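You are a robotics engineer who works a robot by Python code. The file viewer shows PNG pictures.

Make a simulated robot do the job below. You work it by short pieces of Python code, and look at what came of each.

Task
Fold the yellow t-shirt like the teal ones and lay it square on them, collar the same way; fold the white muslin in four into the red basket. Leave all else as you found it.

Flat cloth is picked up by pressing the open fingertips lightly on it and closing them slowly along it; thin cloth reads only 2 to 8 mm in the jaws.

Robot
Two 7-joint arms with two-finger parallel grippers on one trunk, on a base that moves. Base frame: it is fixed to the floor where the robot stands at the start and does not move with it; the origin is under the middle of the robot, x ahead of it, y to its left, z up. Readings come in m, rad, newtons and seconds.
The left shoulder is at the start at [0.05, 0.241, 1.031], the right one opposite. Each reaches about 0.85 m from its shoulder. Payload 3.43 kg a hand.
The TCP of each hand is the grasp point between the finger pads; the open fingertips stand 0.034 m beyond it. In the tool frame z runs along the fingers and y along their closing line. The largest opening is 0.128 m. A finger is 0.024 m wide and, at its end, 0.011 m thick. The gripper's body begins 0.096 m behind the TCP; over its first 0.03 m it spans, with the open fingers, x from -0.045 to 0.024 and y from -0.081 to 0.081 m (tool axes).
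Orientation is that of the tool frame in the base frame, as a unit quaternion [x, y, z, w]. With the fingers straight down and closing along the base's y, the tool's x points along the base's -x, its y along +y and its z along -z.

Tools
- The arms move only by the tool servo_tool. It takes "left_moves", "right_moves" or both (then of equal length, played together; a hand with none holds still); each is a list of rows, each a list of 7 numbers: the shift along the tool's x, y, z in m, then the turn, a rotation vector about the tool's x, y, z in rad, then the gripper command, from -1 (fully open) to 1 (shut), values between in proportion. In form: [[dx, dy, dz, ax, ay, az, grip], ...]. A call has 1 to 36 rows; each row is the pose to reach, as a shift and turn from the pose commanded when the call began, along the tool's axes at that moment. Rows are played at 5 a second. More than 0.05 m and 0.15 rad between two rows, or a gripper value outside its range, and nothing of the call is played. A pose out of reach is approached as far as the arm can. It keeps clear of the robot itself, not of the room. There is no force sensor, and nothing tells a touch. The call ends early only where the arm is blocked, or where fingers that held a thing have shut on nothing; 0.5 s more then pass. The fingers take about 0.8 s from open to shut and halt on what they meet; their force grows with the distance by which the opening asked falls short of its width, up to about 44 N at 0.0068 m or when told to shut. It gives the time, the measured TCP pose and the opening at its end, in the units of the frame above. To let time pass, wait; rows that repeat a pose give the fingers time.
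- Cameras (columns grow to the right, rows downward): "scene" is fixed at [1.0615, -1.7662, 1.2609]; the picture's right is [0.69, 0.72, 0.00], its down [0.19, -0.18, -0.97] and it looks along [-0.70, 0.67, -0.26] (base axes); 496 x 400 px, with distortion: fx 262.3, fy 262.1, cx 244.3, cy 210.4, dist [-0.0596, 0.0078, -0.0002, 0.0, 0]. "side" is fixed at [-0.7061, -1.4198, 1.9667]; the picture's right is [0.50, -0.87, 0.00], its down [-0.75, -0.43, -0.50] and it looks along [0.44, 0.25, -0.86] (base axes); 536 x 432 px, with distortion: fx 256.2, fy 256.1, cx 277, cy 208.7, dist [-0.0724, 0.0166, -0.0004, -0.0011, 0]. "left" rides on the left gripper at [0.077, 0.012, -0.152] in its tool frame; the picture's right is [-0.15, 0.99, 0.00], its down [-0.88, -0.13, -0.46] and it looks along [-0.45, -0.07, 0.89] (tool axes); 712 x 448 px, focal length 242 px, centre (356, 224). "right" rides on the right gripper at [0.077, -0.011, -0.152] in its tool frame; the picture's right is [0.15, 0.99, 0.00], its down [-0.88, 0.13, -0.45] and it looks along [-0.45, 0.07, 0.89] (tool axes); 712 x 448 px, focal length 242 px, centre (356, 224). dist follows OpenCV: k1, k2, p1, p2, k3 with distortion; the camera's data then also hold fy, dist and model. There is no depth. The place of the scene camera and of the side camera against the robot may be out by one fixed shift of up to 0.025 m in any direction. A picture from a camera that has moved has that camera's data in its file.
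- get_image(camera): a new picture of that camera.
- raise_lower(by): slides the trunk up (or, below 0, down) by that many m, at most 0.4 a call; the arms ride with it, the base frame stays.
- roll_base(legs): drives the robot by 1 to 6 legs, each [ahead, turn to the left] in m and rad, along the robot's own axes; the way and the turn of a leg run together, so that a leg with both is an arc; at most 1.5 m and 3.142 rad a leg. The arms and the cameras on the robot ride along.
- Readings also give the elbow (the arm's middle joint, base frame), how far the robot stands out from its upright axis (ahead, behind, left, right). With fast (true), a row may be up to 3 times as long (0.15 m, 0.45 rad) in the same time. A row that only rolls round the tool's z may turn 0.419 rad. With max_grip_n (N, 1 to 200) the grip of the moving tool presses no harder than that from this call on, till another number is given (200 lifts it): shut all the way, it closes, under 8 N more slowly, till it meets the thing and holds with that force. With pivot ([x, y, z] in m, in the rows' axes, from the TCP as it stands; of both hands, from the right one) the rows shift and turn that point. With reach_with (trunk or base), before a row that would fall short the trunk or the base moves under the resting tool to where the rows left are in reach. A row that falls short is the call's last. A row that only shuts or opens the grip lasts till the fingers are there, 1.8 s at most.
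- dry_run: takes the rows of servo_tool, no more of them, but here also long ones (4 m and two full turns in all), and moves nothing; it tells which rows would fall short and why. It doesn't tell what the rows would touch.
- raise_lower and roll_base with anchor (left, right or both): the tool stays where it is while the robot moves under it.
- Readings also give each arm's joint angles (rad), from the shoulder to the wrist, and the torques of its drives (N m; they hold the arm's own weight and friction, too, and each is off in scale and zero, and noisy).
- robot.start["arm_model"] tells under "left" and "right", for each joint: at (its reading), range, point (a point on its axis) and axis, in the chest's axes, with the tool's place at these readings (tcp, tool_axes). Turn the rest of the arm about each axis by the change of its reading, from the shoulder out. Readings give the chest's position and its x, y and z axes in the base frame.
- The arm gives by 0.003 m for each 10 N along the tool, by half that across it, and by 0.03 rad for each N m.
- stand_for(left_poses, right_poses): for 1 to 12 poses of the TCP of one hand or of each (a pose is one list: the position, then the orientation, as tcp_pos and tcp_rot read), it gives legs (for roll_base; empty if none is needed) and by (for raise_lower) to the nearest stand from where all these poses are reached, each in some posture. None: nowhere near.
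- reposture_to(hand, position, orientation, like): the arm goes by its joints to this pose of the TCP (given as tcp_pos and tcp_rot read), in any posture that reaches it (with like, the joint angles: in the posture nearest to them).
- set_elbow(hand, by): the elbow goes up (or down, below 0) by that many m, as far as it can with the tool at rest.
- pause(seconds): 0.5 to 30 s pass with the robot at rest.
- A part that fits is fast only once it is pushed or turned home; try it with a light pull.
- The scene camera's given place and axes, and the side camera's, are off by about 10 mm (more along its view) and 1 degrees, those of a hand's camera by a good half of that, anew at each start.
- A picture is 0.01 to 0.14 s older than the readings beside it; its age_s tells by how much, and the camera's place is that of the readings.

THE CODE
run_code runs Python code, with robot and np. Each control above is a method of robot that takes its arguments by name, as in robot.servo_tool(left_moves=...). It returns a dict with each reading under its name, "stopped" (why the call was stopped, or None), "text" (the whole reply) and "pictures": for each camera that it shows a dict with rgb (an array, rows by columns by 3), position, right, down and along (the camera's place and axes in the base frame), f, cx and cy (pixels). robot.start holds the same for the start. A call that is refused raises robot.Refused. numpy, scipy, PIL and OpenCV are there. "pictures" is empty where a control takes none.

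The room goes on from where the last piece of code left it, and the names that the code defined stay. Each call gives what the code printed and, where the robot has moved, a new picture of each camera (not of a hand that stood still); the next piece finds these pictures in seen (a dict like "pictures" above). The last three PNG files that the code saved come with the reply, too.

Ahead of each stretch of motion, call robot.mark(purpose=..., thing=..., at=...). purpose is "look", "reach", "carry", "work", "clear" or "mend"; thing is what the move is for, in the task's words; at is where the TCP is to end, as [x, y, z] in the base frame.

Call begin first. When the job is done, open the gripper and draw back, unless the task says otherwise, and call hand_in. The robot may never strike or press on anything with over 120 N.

Request:
begin()

```text
The code runs in /workdir/runs/start0.
t: 0.0
left_tcp_pos: [0.3712, 0.0315, 1.0169]
left_tcp_rot: [0.0, 1.0, 0.0, 0.0]
left_gripper_width: 0.1281
left_joint angles: [2.173, 0.316, -1.567, 1.649, -0.979, 1.707, -1.766]
left_joint torques: [11.38, 1.16, 5.13, -3.29, 0.0, -0.1, -0.01]
left_elbow: [0.298, 0.319, 1.201]
right_tcp_pos: [0.3678, -0.3563, 0.9329]
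right_tcp_rot: [0.001, 1.0, 0.001, 0.0]
right_gripper_width: 0.1281
right_joint angles: [-0.234, 2.11, 0.407, 1.991, 2.103, -1.475, 0.569]
right_joint torques: [7.08, 7.35, 5.78, -2.13, -0.06, -0.18, 0.0]
right_elbow: [0.106, -0.503, 1.188]
trunk travel left (down, up): [-0.202, 0.199]
robot x, y, heading: [-0.0003, 0.0004, -0.001]
stands out: [0.42, 0.28, 0.37, 0.58]
chest position: [-0.0, 0.0, 1.0305]
chest axes: [[1.0, 0.0, 0.0], [0.0, 1.0, 0.0], [0.0, 0.0, 1.0]]
at 0 s; pictures: scene, right, left, side
```

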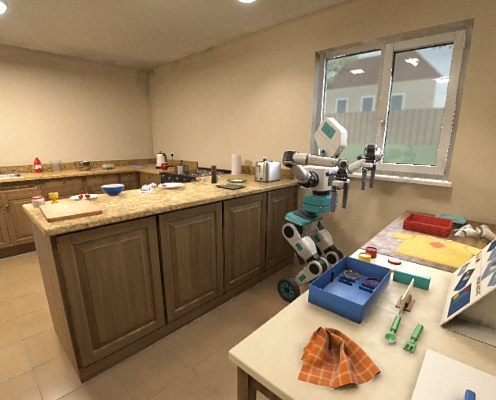

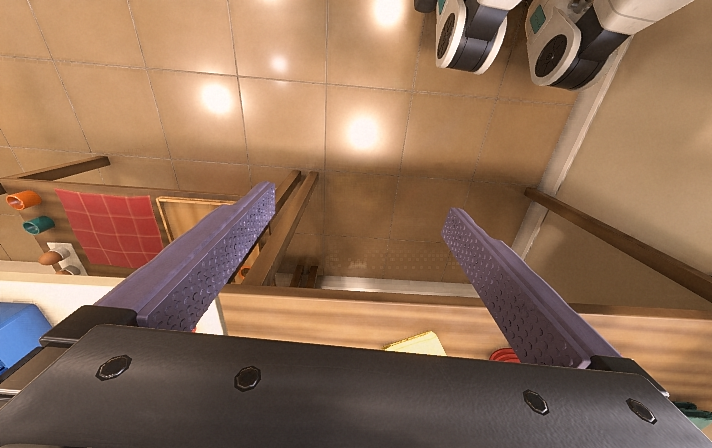

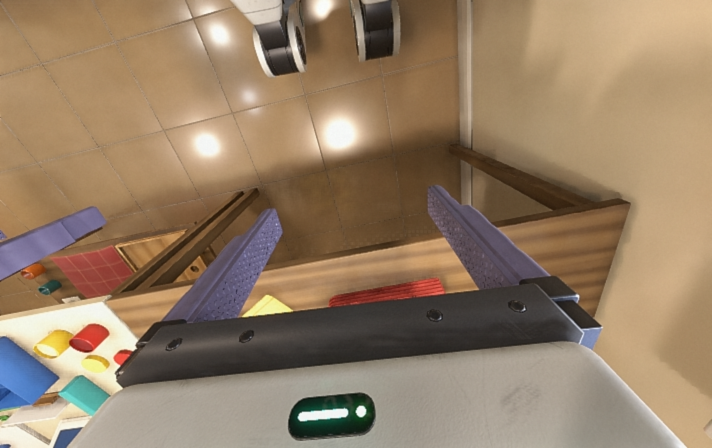

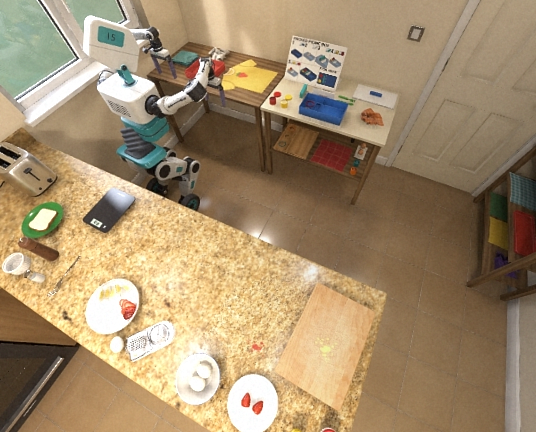

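```python
from PIL import Image
import cv2, json
print(robot.start.keys())
for k,v in robot.start['pictures'].items():
    print(k,{a:(b if a!='rgb' else b.shape) for a,b in v.items()})
print(robot.start['arm_model'])
def crop(pic,box,s,name):
    im=Image.fromarray(pic['rgb']).crop(box)
    im=im.resize((im.width*s,im.height*s),Image.BICUBIC); im.save(name)
P=robot.start['pictures']
crop(P['scene'],(346,190,496,300),7,'a.png')
crop(P['side'],(135,25,295,125),7,'b.png')
```

```text
dict_keys(['stopped', 'text', 't', 'left_tcp_pos', 'left_tcp_rot', 'left_gripper_width', 'left_joint angles', 'left_joint torques', 'left_elbow', 'right_tcp_pos', 'right_tcp_rot', 'right_gripper_width', 'right_joint angles', 'right_joint torques', 'right_elbow', 'trunk travel left (down, up)', 'robot x, y, heading', 'stands out', 'chest position', 'chest axes', 'pictures', 'arm_model'])
scene {'position': array([ 1.0615, -1.7662,  1.2609]), 'right': array([0.6892, 0.7246, 0.    ]), 'down': array([ 0.1893, -0.1801, -0.9653]), 'along': array([-0.6994,  0.6652, -0.2613]), 'f': 262.3, 'cx': 244.3, 'cy': 210.4, 'fy': 262.1, 'dist': array([-0.0596,  0.0078, -0.0002,  0.    ,  0.    ]), 'model': 'radial', 'age_s': 0.064, 'rgb': (400, 496, 3)}
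right {'position': array([ 0.2898, -0.3685,  1.0852]), 'right': array([-1.445e-01,  9.895e-01,  9.000e-04]), 'down': array([0.8804, 0.1281, 0.4566]), 'along': array([ 0.4517,  0.0669, -0.8897]), 'f': 242.4, 'cx': 356.0, 'cy': 224.0, 'age_s': 0.039, 'rgb': (448, 712, 3)}
left {'position': array([0.2929, 0.0429, 1.1695]), 'right': array([ 1.476e-01,  9.891e-01, -9.000e-04]), 'down': array([ 0.88  , -0.1309,  0.4565]), 'along': array([ 0.4514, -0.0682, -0.8897]), 'f': 242.4, 'cx': 356.0, 'cy': 224.0, 'age_s': 0.024, 'rgb': (448, 712, 3)}
side {'position': array([-0.7061, -1.4198,  1.9667]), 'right': array([ 0.4991, -0.8666,  0.    ]), 'down': array([-0.7483, -0.4309, -0.5043]), 'along': array([ 0.437 ,  0.2517, -0.8635]), 'f': 256.2, 'cx': 277.0, 'cy': 208.7, 'fy': 256.1, 'dist': array([-0.0724,  0.0166, -0.0004, -0.0011,  0.    ]), 'model': 'radial', 'age_s': 0.099, 'rgb': (432, 536, 3)}
{'left': {'at': [2.17346, 0.31625, -1.56765, 1.64986, -0.98, 1.70676, -1.76592], 'range': [[-1.15192, 2.96706], [-0.40143, 2.56563], [-2.56563, 2.56563], [0.03491, 2.51327], [-2.86234, 2.86234], [-2.00713, 2.00713], [-3.00197, 3.00197]], 'point': [[0.05, 0.1767, 0.0], [0.05, 0.2411, 0.0], [0.1228, 0.2701, 0.0501], [0.2978, 0.3185, 0.1706], [0.3322, 0.2299, 0.1946], [0.3713, 0.0316, 0.2223], [0.3713, 0.0316, 0.1673]], 'axis': [[0.0, -1.0, 0.0], [-0.5669, 0.0, 0.8238], [-0.783, -0.3109, -0.5388], [0.5677, -0.003, -0.8233], [-0.1917, 0.972, -0.1357], [0.9811, 0.1934, -0.0008], [0.0008, 0.0004, 1.0]], 'slides': [False, False, False, False, False, False, False], 'tcp': [0.3712, 0.0315, -0.0137], 'tool_axes': [[-1.0, 0.0004, 0.0008], [0.0004, 1.0, -0.0004], [-0.0008, -0.0004, -1.0]]}, 'right': {'at': [-0.233, 2.10923, 0.40631, 1.99107, 2.10312, -1.47463, 0.5688], 'range': [[-1.15192, 2.96706], [-0.40143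, 2.56563], [-2.56563, 2.56563], [0.03491, 2.51327], [-2.86234, 2.86234], [-2.00713, 2.00713], [-3.00197, 3.00197]], 'point': [[0.05, -0.1768, 0.0], [0.05, -0.2412, 0.0], [0.061, -0.321, 0.0464], [0.1062, -0.5032, 0.157], [0.1968, -0.4659, 0.1579], [0.368, -0.3567, 0.1384], [0.368, -0.3566, 0.0834]], 'axis': [[0.0, -1.0, 0.0], [-0.973, 0.0, 0.231], [0.1184, -0.8585, 0.4989], [-0.2024, 0.471, 0.8586], [0.8392, 0.5353, -0.0958], [0.5376, -0.8432, -0.0018], [-0.0008, 0.0016, -1.0]], 'slides': [False, False, False, False, False, False, False], 'tcp': [0.3678, -0.3563, -0.0976], 'tool_axes': [[-1.0, 0.0011, 0.0008], [0.0011, 1.0, 0.0016], [-0.0008, 0.0016, -1.0]]}}
at 0 s; pictures: a.png, b.png
```

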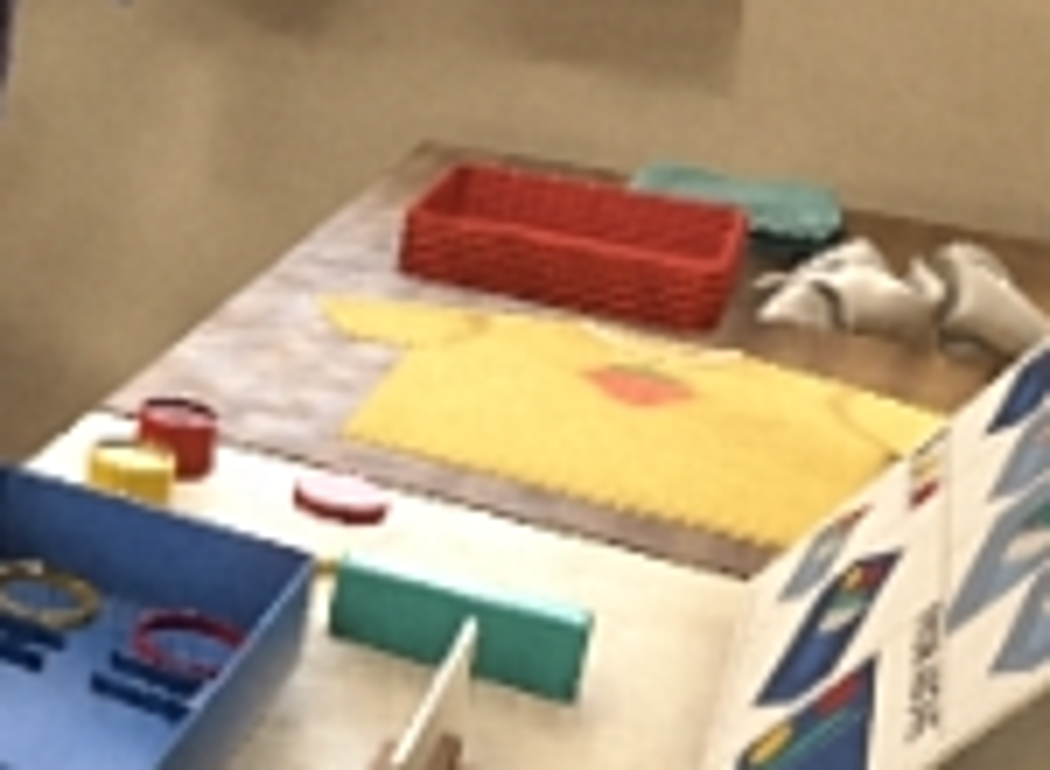

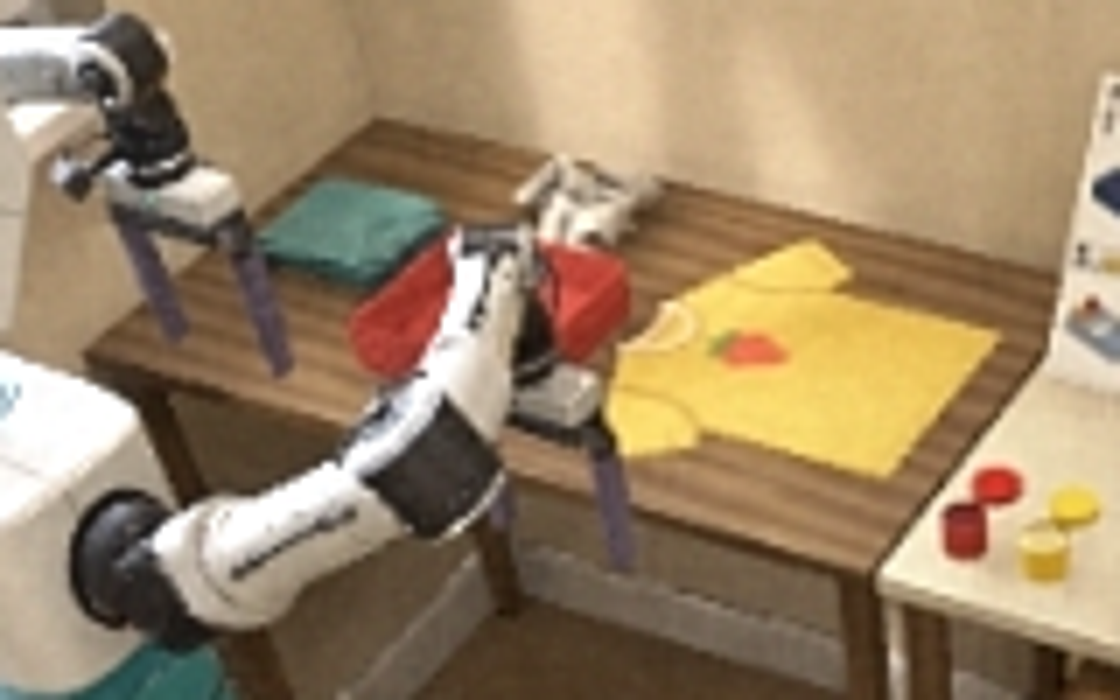

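```python
from scipy.spatial.transform import Rotation as R
def ray(pic,u,v):
    fx=pic['f']; fy=pic.get('fy',fx)
    if 'dist' in pic and pic['dist'] is not None:
        K=np.array([[fx,0,pic['cx']],[0,fy,pic['cy']],[0,0,1]])
        x,y=cv2.undistortPoints(np.array([[[u,v]]],float),K,np.array(pic['dist'],float))[0,0]
    else:
        x=(u-pic['cx'])/fx; y=(v-pic['cy'])/fy
    d=x*np.array(pic['right'])+y*np.array(pic['down'])+np.array(pic['along'])
    return np.array(pic['position']),d/np.linalg.norm(d)
def onz(pic,u,v,z):
    o,d=ray(pic,u,v); return o+d*(z-o[2])/d[2]
def tri(*obs):
    A=np.zeros((3,3));b=np.zeros(3);rs=[]
    for pic,u,v in obs:
        o,d=ray(pic,u,v);M=np.eye(3)-np.outer(d,d);A+=M;b+=M@o;rs.append((o,M))
    p=np.linalg.solve(A,b)
    return p,[float(np.linalg.norm(M@(p-o))) for o,M in rs]
def proj(pic,pts):
    pts=np.atleast_2d(np.array(pts,float))-np.array(pic['position'])
    c=np.stack([pts@np.array(pic['right']),pts@np.array(pic['down']),pts@np.array(pic['along'])],1)
    x=c[:,0]/c[:,2];y=c[:,1]/c[:,2]
    if 'dist' in pic and pic['dist'] is not None:
        k1,k2,p1,p2,k3=pic['dist'];r2=x*x+y*y;g=1+k1*r2+k2*r2**2+k3*r2**3
        x,y=x*g+2*p1*x*y+p2*(r2+2*x*x),y*g+p1*(r2+2*y*y)+2*p2*x*y
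    return np.stack([pic['f']*x+pic['cx'],pic.get('fy',pic['f'])*y+pic['cy']],1),c[:,2]
np.set_printoptions(precision=4,suppress=True,linewidth=150)
sc=lambda x,y:(P['scene'],346+(x+.5)/7-.5,190+(y+.5)/7-.5)
sd=lambda x,y:(P['side'],135+(x+.5)/7-.5,25+(y+.5)/7-.5)
print('table FL',tri(sc(420,145),sd(85,355)), tri(sc(420,145),sd(85,355),(P['left'],630,203)))
print('table FR',tri(sc(100,405),sd(868,575)),tri(sc(100,405),sd(868,575),(P['left'],106,297),(P['right'],217,291)))
print('hem near',tri(sc(340,433),sd(888,476)))
print('straw',tri(sc(645,385),sd(752,350)))
print('sleeve near',tri(sc(315,298),sd(620,458)))
def ortho(pic,z,x0=0.35,x1=1.25,y0=-0.75,y1=0.55,res=0.0012):
    xs=np.arange(x1,x0,-res);ys=np.arange(y1,y0,-res)
    X,Y=np.meshgrid(xs,ys,indexing='ij')
    uv,d=proj(pic,np.stack([X.ravel(),Y.ravel(),np.full(X.size,z)],1))
    uv[d<0.01]=-10
    m=uv.reshape(X.shape+(2,)).astype(np.float32)
    im=cv2.remap(pic['rgb'],m[...,0],m[...,1],cv2.INTER_CUBIC)
    return im
def grid(im,x0=0.35,x1=1.25,y0=-0.75,y1=0.55,res=0.0012,step=0.1):
    im=np.ascontiguousarray(im.copy());ov=im.copy()
    for x in np.arange(np.ceil(x0/step)*step,x1,step):
        r=int(round((x1-x)/res));cv2.line(ov,(0,r),(im.shape[1],r),(0,255,255),1);cv2.putText(im,'%.2f'%x,(2,r-2),0,0.4,(255,255,255),1);cv2.putText(ov,'%.2f'%x,(2,r-2),0,0.4,(255,255,255),1)
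    for y in np.arange(np.ceil(y0/step)*step,y1,step):
        c=int(round((y1-y)/res));cv2.line(ov,(c,0),(c,im.shape[0]),(0,255,255),1);cv2.putText(im,'%.2f'%y,(c+2,12),0,0.4,(255,255,255),1);cv2.putText(ov,'%.2f'%y,(c+2,12),0,0.4,(255,255,255),1)
    return cv2.addWeighted(im,0.7,ov,0.3,0)
def show(pic,z,name,**k):
    step=k.pop('step',0.1)
    Image.fromarray(grid(ortho(pic,z,**k),step=step,**k)).save(name)
```

```text
table FL (array([0.5103, 0.5581, 0.7206]), [0.0008145690910632635, 0.0008145690910633856]) (array([0.5217, 0.542 , 0.7291]), [0.009234272446844034, 0.018280835136071434, 0.025179573071549027])
table FR (array([ 0.5901, -0.5191,  0.7452]), [0.0018546035316297411, 0.0018546035316297658]) (array([ 0.5904, -0.5449,  0.7685]), [0.016459323280044076, 0.02302505422365456, 0.007913455080212718, 0.0177239287997205])
hem near (array([ 0.7332, -0.4556,  0.7507]), [0.0042442177032954356, 0.004244217703295141])
straw (array([ 0.8665, -0.1854,  0.7454]), [0.0032443720057598415, 0.0032443720057596637])
sleeve near (array([ 0.6244, -0.1734,  0.7472]), [0.0008652853901650623, 0.0008652853901652878])
at 0 s; pictures: none, as the robot has not moved
```

```python
show(P['side'],0.745,'a.png');show(P['scene'],0.745,'b.png')
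for i,(c,uv) in enumerate([('left',(630,203)),('left',(106,297)),('right',(217,291)),('right',(711,318)),('left',(268,294)),('right',(433,331))]):
    print(c,uv,onz(P[c],*uv,0.745))
```

```text
left (630, 203) [0.5402 0.5271 0.745 ]
left (106, 297) [ 0.6117 -0.5943  0.745 ]
right (217, 291) [ 0.6362 -0.5756  0.745 ]
right (711, 318) [0.5679 0.3803 0.745 ]
left (268, 294) [ 0.6582 -0.2177  0.745 ]
right (433, 331) [ 0.6827 -0.152   0.745 ]
at 0 s; pictures: a.png, b.png
```

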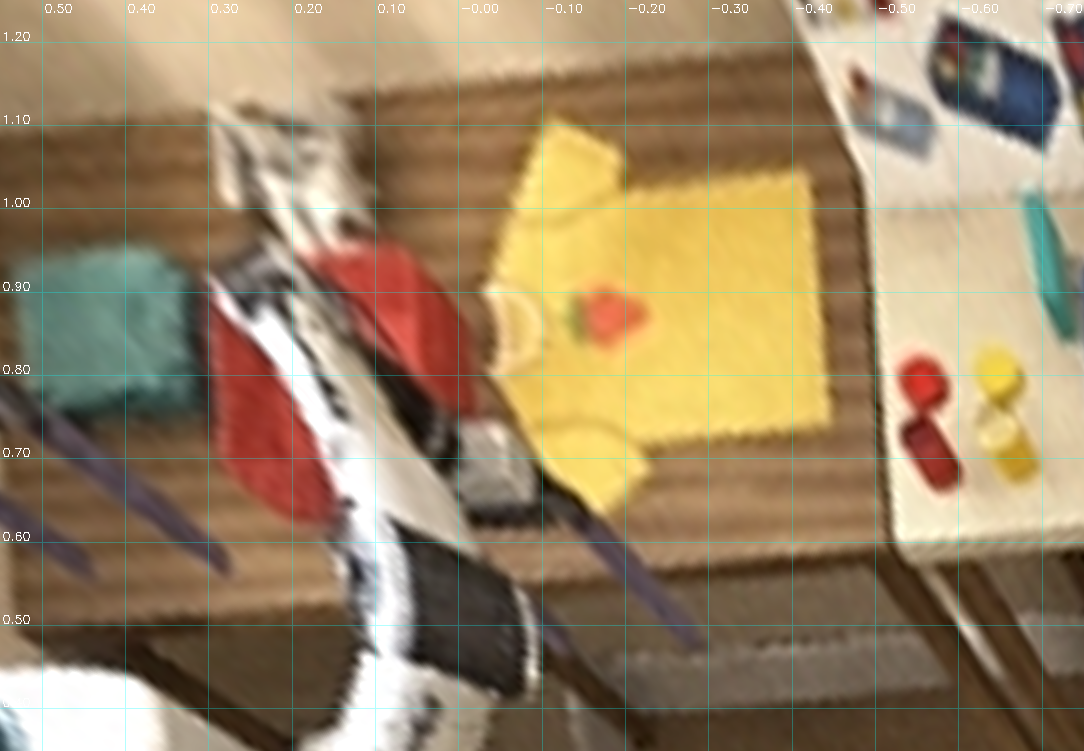

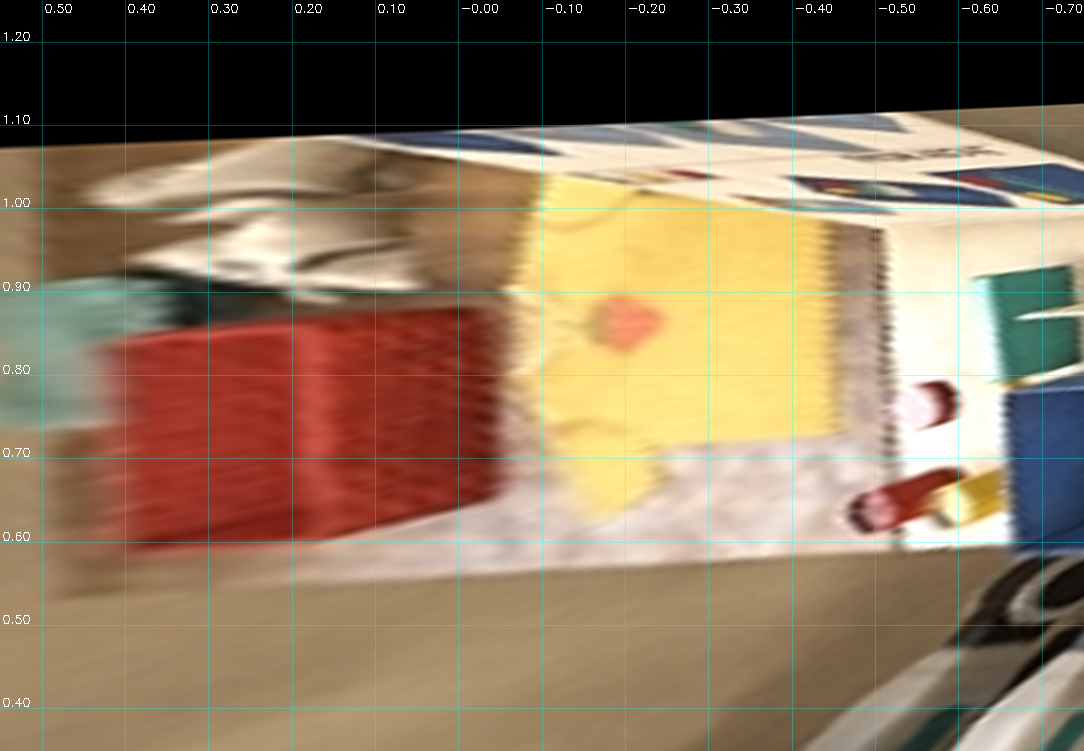

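```python
print(tri((P['left'],283,74),(P['right'],465,72)))
print(tri((P['left'],376,58),(P['right'],555,86)))
crop(P['scene'],(260,110,420,310),5,'a.png')
crop(P['side'],(70,0,270,220),5,'b.png')
def Q(yaw=0,pitch=0,roll=0):
    # fingers down; yaw about base z ; pitch>0 leans fingertips toward +x of yawed frame; roll>0 leans the fingertips toward +y
    return (R.from_euler('z',yaw)*R.from_euler('x',roll)*R.from_euler('y',-pitch)*R.from_quat([0,1,0,0]))
print(Q(0,0.5).as_matrix())
for pit in (0,0.3,0.5):
    q=list(Q(0.1,pit).as_quat())
    r=robot.stand_for(left_poses=[[1.05,-0.1,0.775]+q,[0.68,-0.15,0.775]+list(Q(0.1).as_quat())],right_poses=[[1.03,-0.41,0.775]+q,[0.75,-0.43,0.775]+list(Q(0.1).as_quat())])
    print(pit,r if not isinstance(r,dict) else {k:v for k,v in r.items() if k!='pictures'})
```

```text
(array([ 0.2038, -0.1336,  0.4451]), [0.0040037544606799785, 0.0040037544606799135])
(array([0.1975, 0.1081, 0.4059]), [0.007052421138330994, 0.007052421138330936])
[[-0.8776  0.      0.4794]
 [ 0.      1.      0.    ]
 [-0.4794  0.     -0.8776]]
0 {'stopped': None, 'text': 'legs: None\nby: None', 'legs': None, 'by': None}
0.3 {'stopped': None, 'text': 'legs: [[0.0, -0.541], [0.4373, 0.0], [0.0, 0.541]]\nby: 0.0', 'legs': [[0.0, -0.541], [0.4373, 0.0], [0.0, 0.541]], 'by': 0.0}
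0.5 {'stopped': None, 'text': 'legs: [[0.0, -0.541], [0.4373, 0.0], [0.0, 0.541]]\nby: 0.0', 'legs': [[0.0, -0.541], [0.4373, 0.0], [0.0, 0.541]], 'by': 0.0}
at 0 s; pictures: scene, side, a.png, b.png
```

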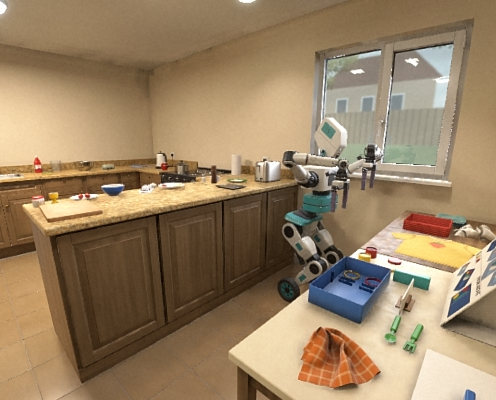

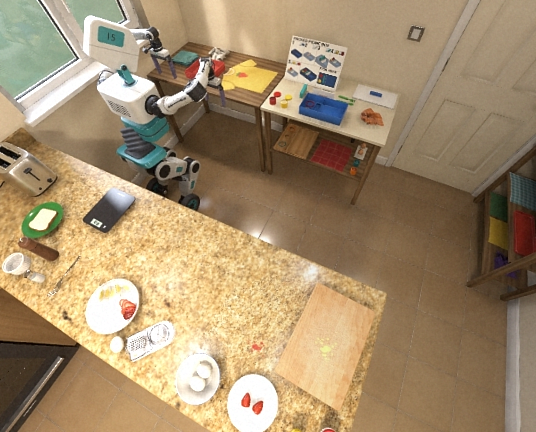

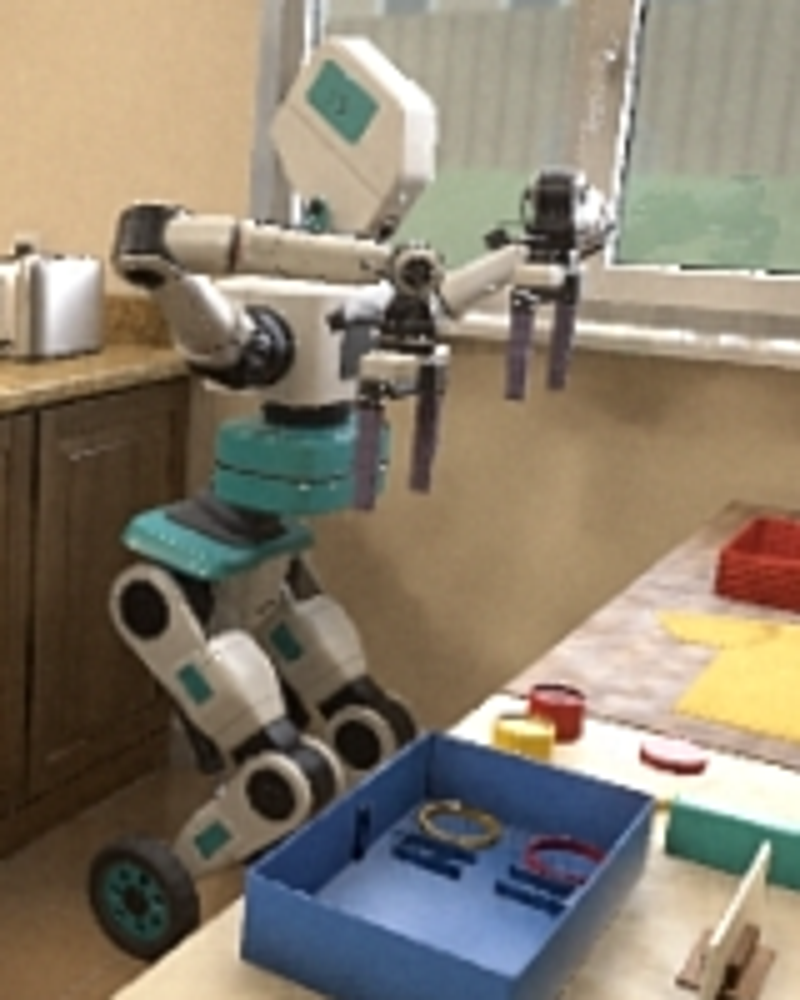

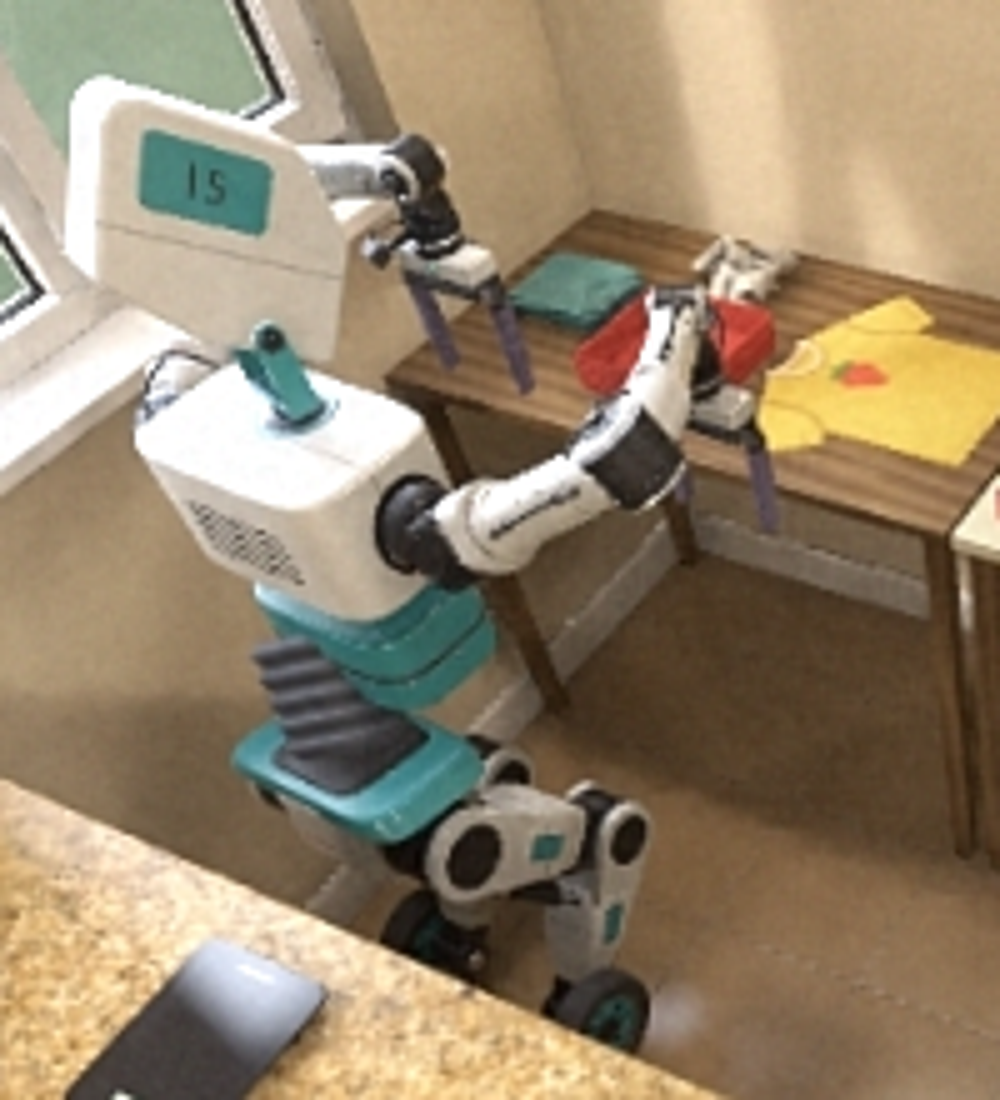

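```python
s1=lambda x,y:(P['scene'],260+(x+.5)/5-.5,110+(y+.5)/5-.5)
s2=lambda x,y:(P['side'],70+(x+.5)/5-.5,0+(y+.5)/5-.5)
def ony(pic,u,v,y):
    o,d=ray(pic,u,v); return o+d*(y-o[1])/d[1]
for hw in (0.06,0.09,0.12,0.15):
    print(hw,'scene FL',ony(*s1(390,450),hw),'side FR',ony(*s2(496,640),-hw),'scene RR',ony(*s1(216,490),-hw),'scene bottom',ony(*s1(320,515),-hw))
print('wheel',tri(s1(137,905),s2(615,1025)))
print('knee',tri(s1(275,790),s2(625,838)))
print('Lgripper tip check',tri(s1(557,390),s2(447,367)),tri(s1(515,400),s2(526,391)))
print('Rgripper tip check',tri(s1(421,492),s2(685,500)),tri(s1(364,509),s2(770,530)))
```

```text
0.06 scene FL [0.1601 0.06   0.8276] side FR [ 0.1202 -0.06    0.7179] scene RR [-0.0645 -0.06    0.7445] scene bottom [ 0.119  -0.06    0.7408]
0.09 scene FL [0.1453 0.09   0.8204] side FR [ 0.1019 -0.09    0.7455] scene RR [-0.0447 -0.09    0.7536] scene bottom [ 0.1356 -0.09    0.7499]
0.12 scene FL [0.1305 0.12   0.8133] side FR [ 0.0837 -0.12    0.773 ] scene RR [-0.0249 -0.12    0.7627] scene bottom [ 0.1521 -0.12    0.7591]
0.15 scene FL [0.1157 0.15   0.8062] side FR [ 0.0655 -0.15    0.8006] scene RR [-0.0051 -0.15    0.7717] scene bottom [ 0.1687 -0.15    0.7682]
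wheel (array([-0.0735, -0.2014,  0.0595]), [0.0008782157123646983, 0.000878215712365])
knee (array([ 0.1309, -0.1498,  0.3259]), [0.0028520306086975466, 0.0028520306086974286])
Lgripper tip check (array([0.3607, 0.1553, 0.9358]), [0.0016885615556908613, 0.0016885615556910464]) (array([0.3625, 0.0037, 0.9413]), [0.002511511367896666, 0.0025115113678963762])
Rgripper tip check (array([ 0.361 , -0.2521,  0.8577]), [0.0017655736505412742, 0.0017655736505414455]) (array([ 0.3613, -0.3969,  0.8631]), [0.001282352553630681, 0.0012823525536306743])
at 0 s; pictures: none, as the robot has not moved
```

```python
crop(P['left'],(20,260,320,400),4,'a.png')
crop(P['right'],(180,260,560,380),3,'b.png')
print(tri((P['left'],106,297),(P['right'],217,291)))
print(tri((P['left'],268,294),(P['right'],433,331)))
```

```text
(array([ 0.5932, -0.551 ,  0.7791]), [0.00594254772920976, 0.005942547729209823])
(array([ 0.6164, -0.1868,  0.7983]), [0.003134192603975891, 0.0031341926039756647])
at 0 s; pictures: a.png, b.png
```

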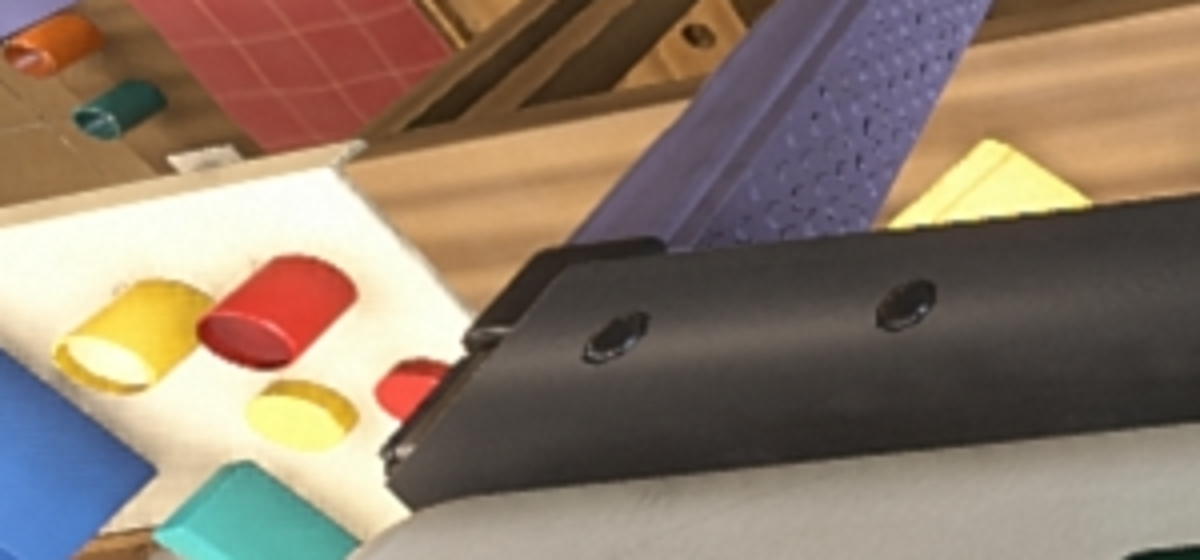

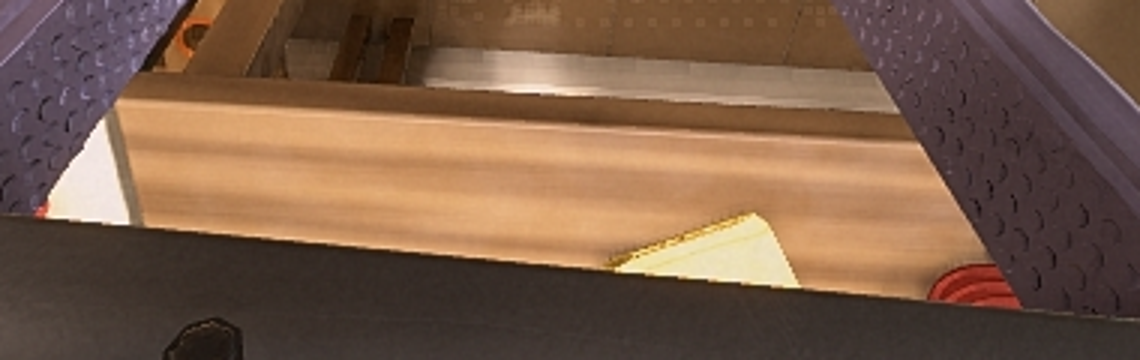

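```python
from scipy.interpolate import PchipInterpolator
from scipy.spatial.transform import Slerp, RotationSpline
from scipy.optimize import fsolve, least_squares
S={'last':robot.start}
cmd={}
def sync(r,hands=('left','right')):
    S['last']=r
    for h in hands:
        g=cmd[h][2] if h in cmd else -1.0
        cmd[h]=[np.array(r[h+'_tcp_pos'],float),R.from_quat(r[h+'_tcp_rot']),g]
sync(robot.start)
def G(w): return float(np.clip(1-w/0.064,-1,1))
def rows_of(h,poses):
    p0,r0,_=cmd[h]
    return [[*map(float,r0.inv().apply(np.array(p)-p0)),*map(float,(r0.inv()*r).as_rotvec()),float(g)] for p,r,g in poses]
def brief(r):
    print('t',r['t'],'stopped',r['stopped'])
    for h in ('left','right'):
        if h+'_tcp_pos' in r: print(' ',h,np.array(r[h+'_tcp_pos']),'err',np.round(np.array(r[h+'_tcp_pos'])-cmd[h][0],4),'w',r[h+'_gripper_width'],'elbow',r[h+'_elbow'],'q',r[h+'_joint angles'])
    print('  base',r.get('robot x, y, heading'),'chest',r.get('chest position'))
shots=[]
def play(left=None,right=None,quiet=False,**k):
    n=len(left or right); r=None
    for i in range(0,n,36):
        a={}
        if left: a['left_moves']=rows_of('left',left[i:i+36])
        if right: a['right_moves']=rows_of('right',right[i:i+36])
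        r=robot.servo_tool(**a,**k); S['last']=r
        for h,l in (('left',left),('right',right)):
            if l:
                p,q,g=l[i:i+36][-1]; cmd[h]=[np.array(p,float),q,g]
        shots.append(r['pictures'])
        if r['stopped']:
            print('STOPPED',r['text']); brief(r); sync(r,[h for h,l in (('left',left),('right',right)) if l]); raise RuntimeError('stopped')
    if not quiet: brief(r)
    return r
def curve(start,keys):
    ks=[start]+list(keys)
    Pp=np.array([k[0] for k in ks],float); Rs=[k[1] for k in ks]; g=np.array([k[2] for k in ks],float)
    d=[max(np.linalg.norm(Pp[i+1]-Pp[i]),(Rs[i].inv()*Rs[i+1]).magnitude()/3,1e-4) for i in range(len(ks)-1)]
    t=np.r_[0,np.cumsum(d)]; L=t[-1]; t=t/L
    fp=PchipInterpolator(t,Pp); sl=Slerp(t,R.concatenate(Rs))
    return (lambda s:(fp(s),sl(float(np.clip(s,0,1))),float(np.interp(s,t,g)))),L
def ease(n,a=0.5):
    u=np.arange(1,n+1)/n
    return (1-a)*u+a*(0.5-0.5*np.cos(np.pi*u))
def okrows(start,ps,step,ang=0.14):
    pr=start
    for p in ps:
        if np.linalg.norm(p[0]-pr[0])>step or (pr[1].inv()*p[1]).magnitude()>ang: return False
        pr=p
    return True
def plan(left=None,right=None,step=0.047,nmin=2,start=None,a=0.5):
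    st=start or cmd
    fs={h:curve(st[h],k)[0] for h,k in (('left',left),('right',right)) if k}
    for n in range(nmin,200):
        out={h:[f(s) for s in ease(n,a)] for h,f in fs.items()}
        if all(okrows(st[h],out[h],step) for h in out): return out
def go(left=None,right=None,step=0.047,nmin=2,**k):
    return play(**plan(left,right,step,nmin),**k)
def dry(left=None,right=None):
    a={}
    if left: a['left_moves']=rows_of('left',left)
    if right: a['right_moves']=rows_of('right',right)
    r=robot.dry_run(**a); print(r['text']); return r
def drive(legs,**k):
    r=robot.roll_base(legs=[[float(a),float(b)] for a,b in legs],**k); sync(r); shots.append(r['pictures']); brief(r); return r
def fwd(p,legs):
    x,y,h=p
    for l,a in legs:
        if abs(a)<1e-6: x+=l*np.cos(h);y+=l*np.sin(h)
        else: x+=l/a*(np.sin(h+a)-np.sin(h)); y-=l/a*(np.cos(h+a)-np.cos(h))
        h+=a
    return np.array([x,y,h])
tgt=np.array([0.355,-0.21,0.075])
f=lambda v:[[v[0],v[1]],[v[0],tgt[2]-v[1]]]
v=least_squares(lambda v:(fwd([0,0,0],f(v))-tgt)[:2],[0.2,-1]).x
legs=f(v);print(legs,fwd([0,0,0],legs))
robot.mark(purpose='reach',thing='yellow t-shirt',at=[0.70,-0.42,1.03])
go(right=[([0.33,-0.24,1.03],Q(0,0.2),-1)])
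r=drive(legs)
```

```text
[[np.float64(0.21795568793620473), np.float64(-1.1057281468784552)], [np.float64(0.21795568793620473), np.float64(1.1807281468784552)]] [ 0.355 -0.21   0.075]
t 1.6 stopped None
  left [0.3712 0.0314 1.0168] err [ 0.     -0.0001 -0.0001] w 0.1281 elbow [0.298, 0.318, 1.201] q [2.173, 0.316, -1.567, 1.649, -0.979, 1.707, -1.766]
  right [ 0.3294 -0.2402  1.0294] err [-0.0006 -0.0002 -0.0006] w 0.1281 elbow [0.076, -0.459, 1.251] q [-0.045, 2.325, 0.674, 2.147, 2.344, -1.419, 0.866]
  base [-0.0003, 0.0004, -0.001] chest [0.0001, -0.0001, 1.0305]
t 7.7 stopped None
  left [ 0.7253 -0.1481  1.0169] err [0. 0. 0.] w 0.1281 elbow [0.63, 0.132, 1.201] q [2.171, 0.316, -1.566, 1.649, -0.981, 1.707, -1.765]
  right [ 0.7054 -0.4216  1.0299] err [0. 0. 0.] w 0.1281 elbow [0.471, -0.658, 1.252] q [-0.052, 2.33, 0.674, 2.138, 2.351, -1.422, 0.86]
  base [0.357, -0.2077, 0.085] chest [0.3577, -0.2086, 1.0305]
at 8 s; pictures: scene, right, left, side
```

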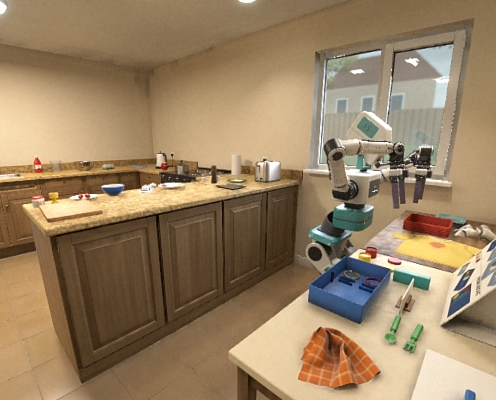

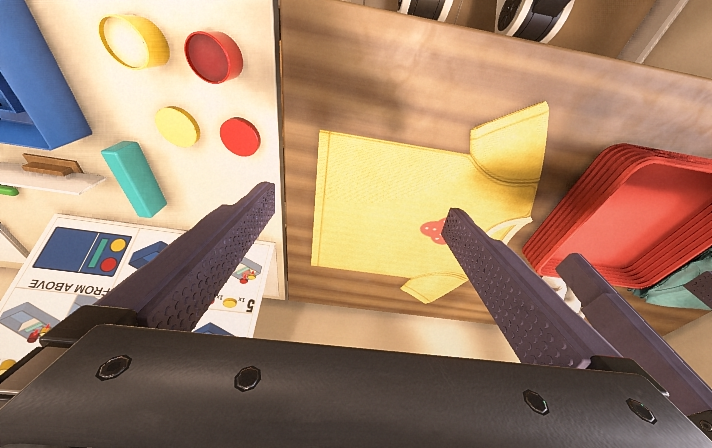

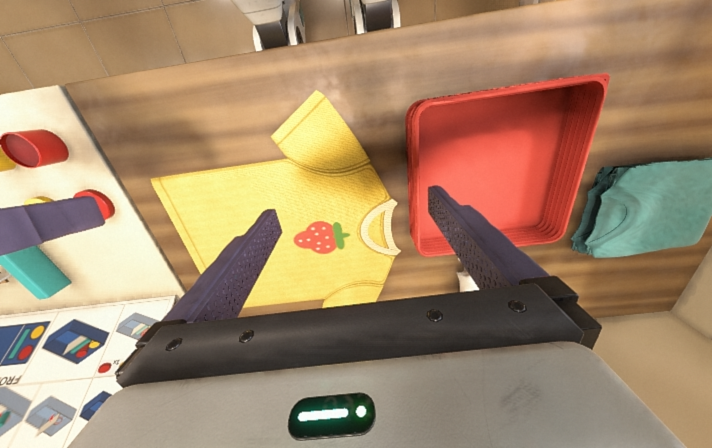

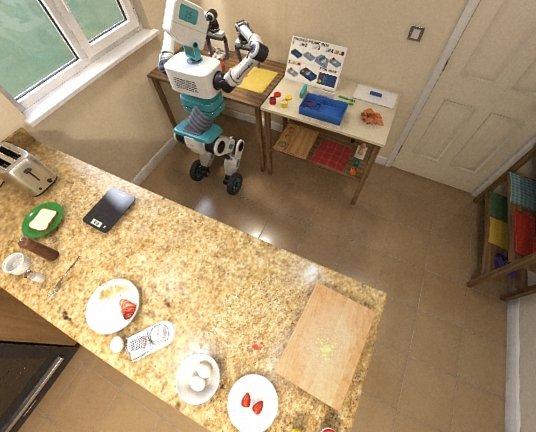

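```python
A=dict(seen)
crop(A['left'],(560,140,712,275),7,'a.png')
crop(A['left'],(140,80,420,320),4,'b.png')
crop(A['right'],(300,90,560,320),4,'c.png')
```

```text
at 8 s; pictures: a.png, b.png, c.png
```

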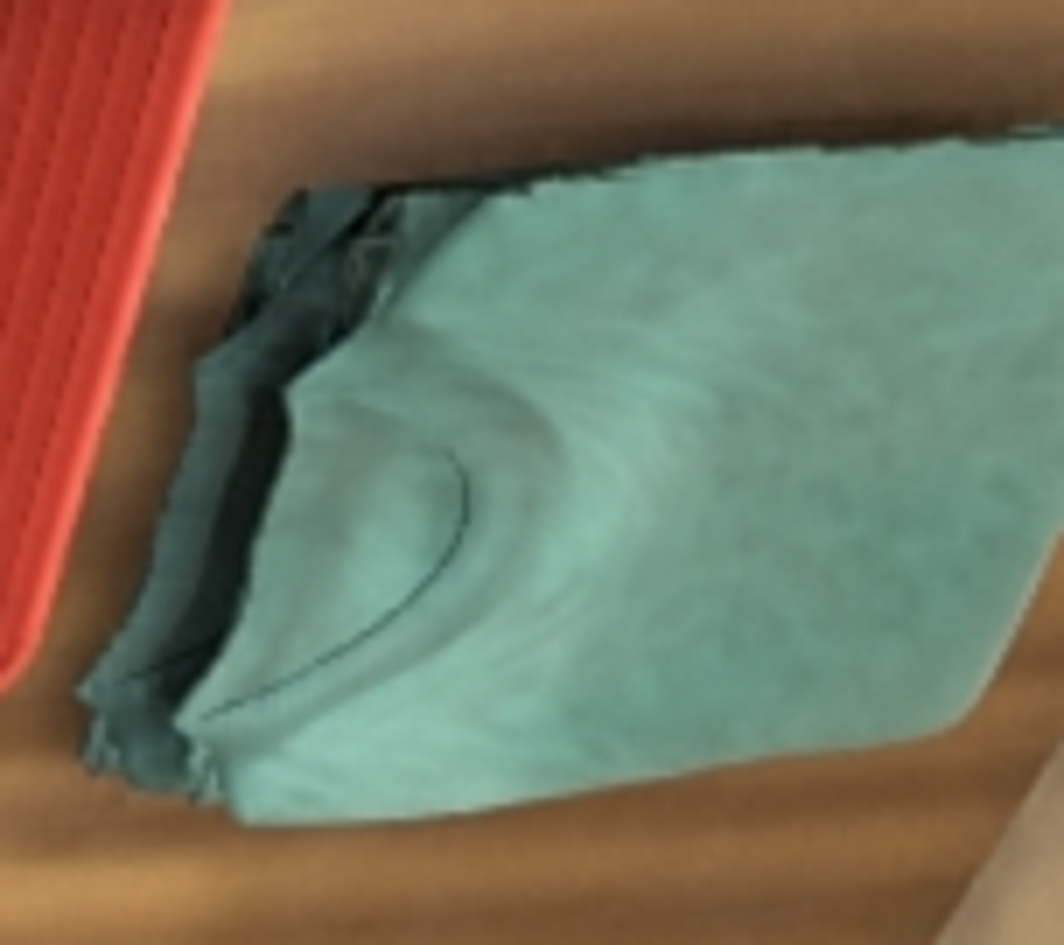

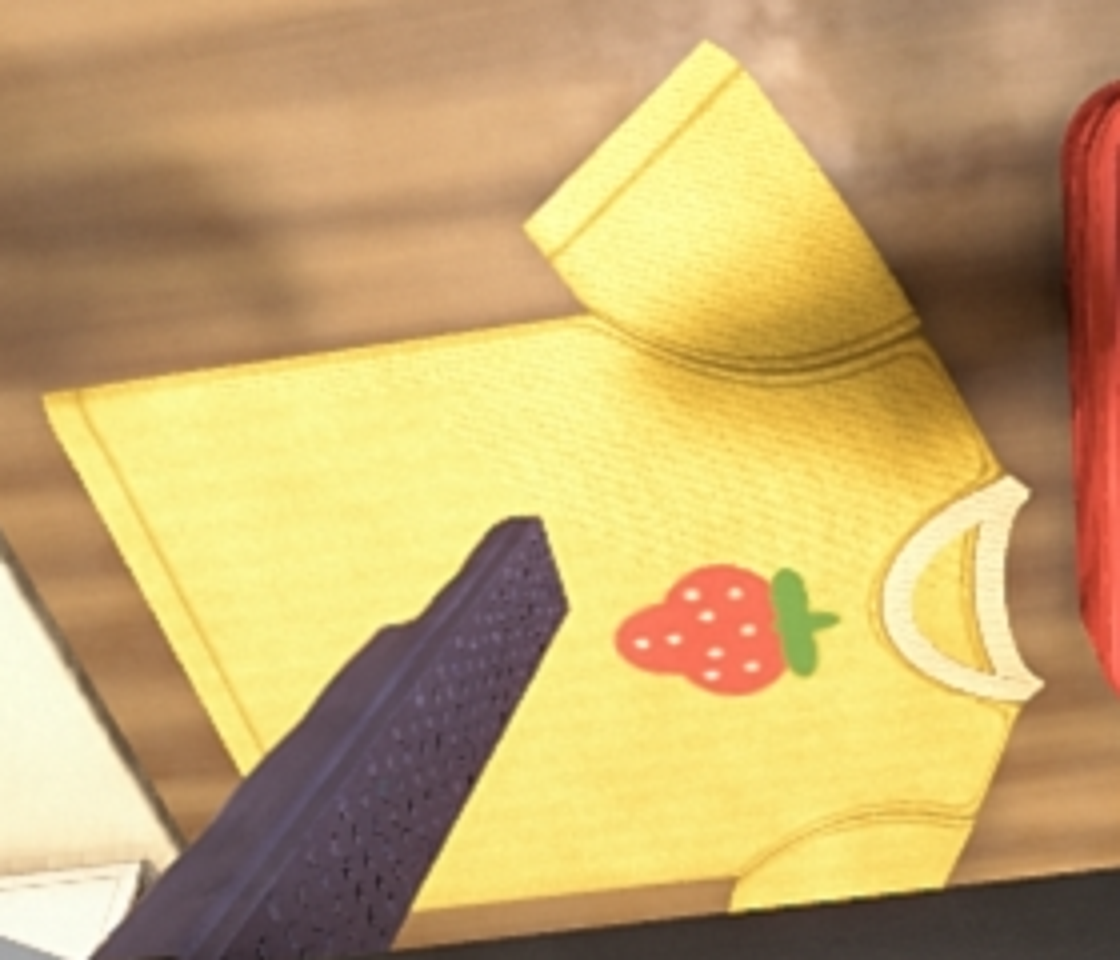

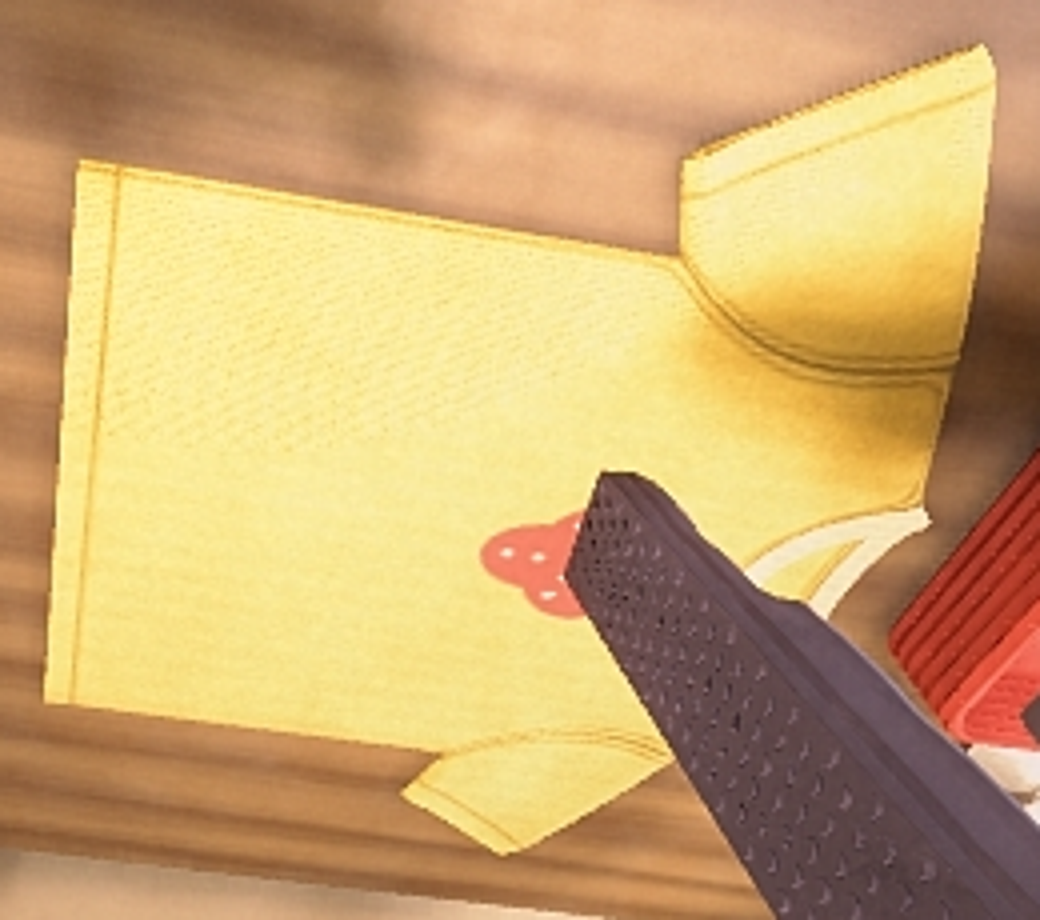

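```python
def cp(pic,box,s): return lambda x,y:(pic,box[0]+(x+.5)/s-.5,box[1]+(y+.5)/s-.5)
l=cp(A['left'],(140,80),4); rr=cp(A['right'],(300,90),4)
pairs={'hem near':(l(43,396),rr(80,160)),'armpit near':(l(592,314),rr(680,257)),'cuff low':(l(524,225),rr(683,162)),'cuff top':(l(706,39),rr(983,43)),'collar near':(l(1031,493),rr(931,521)),'seed':(l(642,643),rr(506,553)),'armpit far':(l(735,878),rr(445,752)),'shoulder near':(l(920,326),rr(958,364))}
for k,v in pairs.items(): print(k,*tri(*v))
show(A['left'],0.785,'a.png',x0=0.5,x1=1.2,y0=-0.6,y1=0.6,res=0.001)
show(A['right'],0.785,'b.png',x0=0.5,x1=1.2,y0=-0.6,y1=0.6,res=0.001)
show(A['left'],0.825,'c.png',x0=0.65,x1=1.0,y0=0.2,y1=0.55,res=0.0005,step=0.05)
```

```text
hem near [ 0.7332 -0.4824  0.7863] [0.00413983904819275, 0.004139839048192699]
armpit near [ 0.7119 -0.2503  0.7999] [0.005612737786532002, 0.005612737786532136]
cuff low [ 0.6789 -0.2682  0.8013] [0.005529014184029983, 0.005529014184029901]
cuff top [ 0.623  -0.1942  0.8035] [0.007928350769006028, 0.007928350769006184]
collar near [ 0.7918 -0.0874  0.8117] [0.004418566108507208, 0.004418566108507516]
seed [ 0.8593 -0.2568  0.8015] [0.001167872706249905, 0.0011678727062500406]
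armpit far [ 0.9997 -0.2336  0.8039] [0.00043907958545717155, 0.00043907958545701586]
shoulder near [ 0.7225 -0.1282  0.811 ] [0.00535117586048399, 0.005351175860484203]
at 8 s; pictures: a.png, b.png, c.png
```

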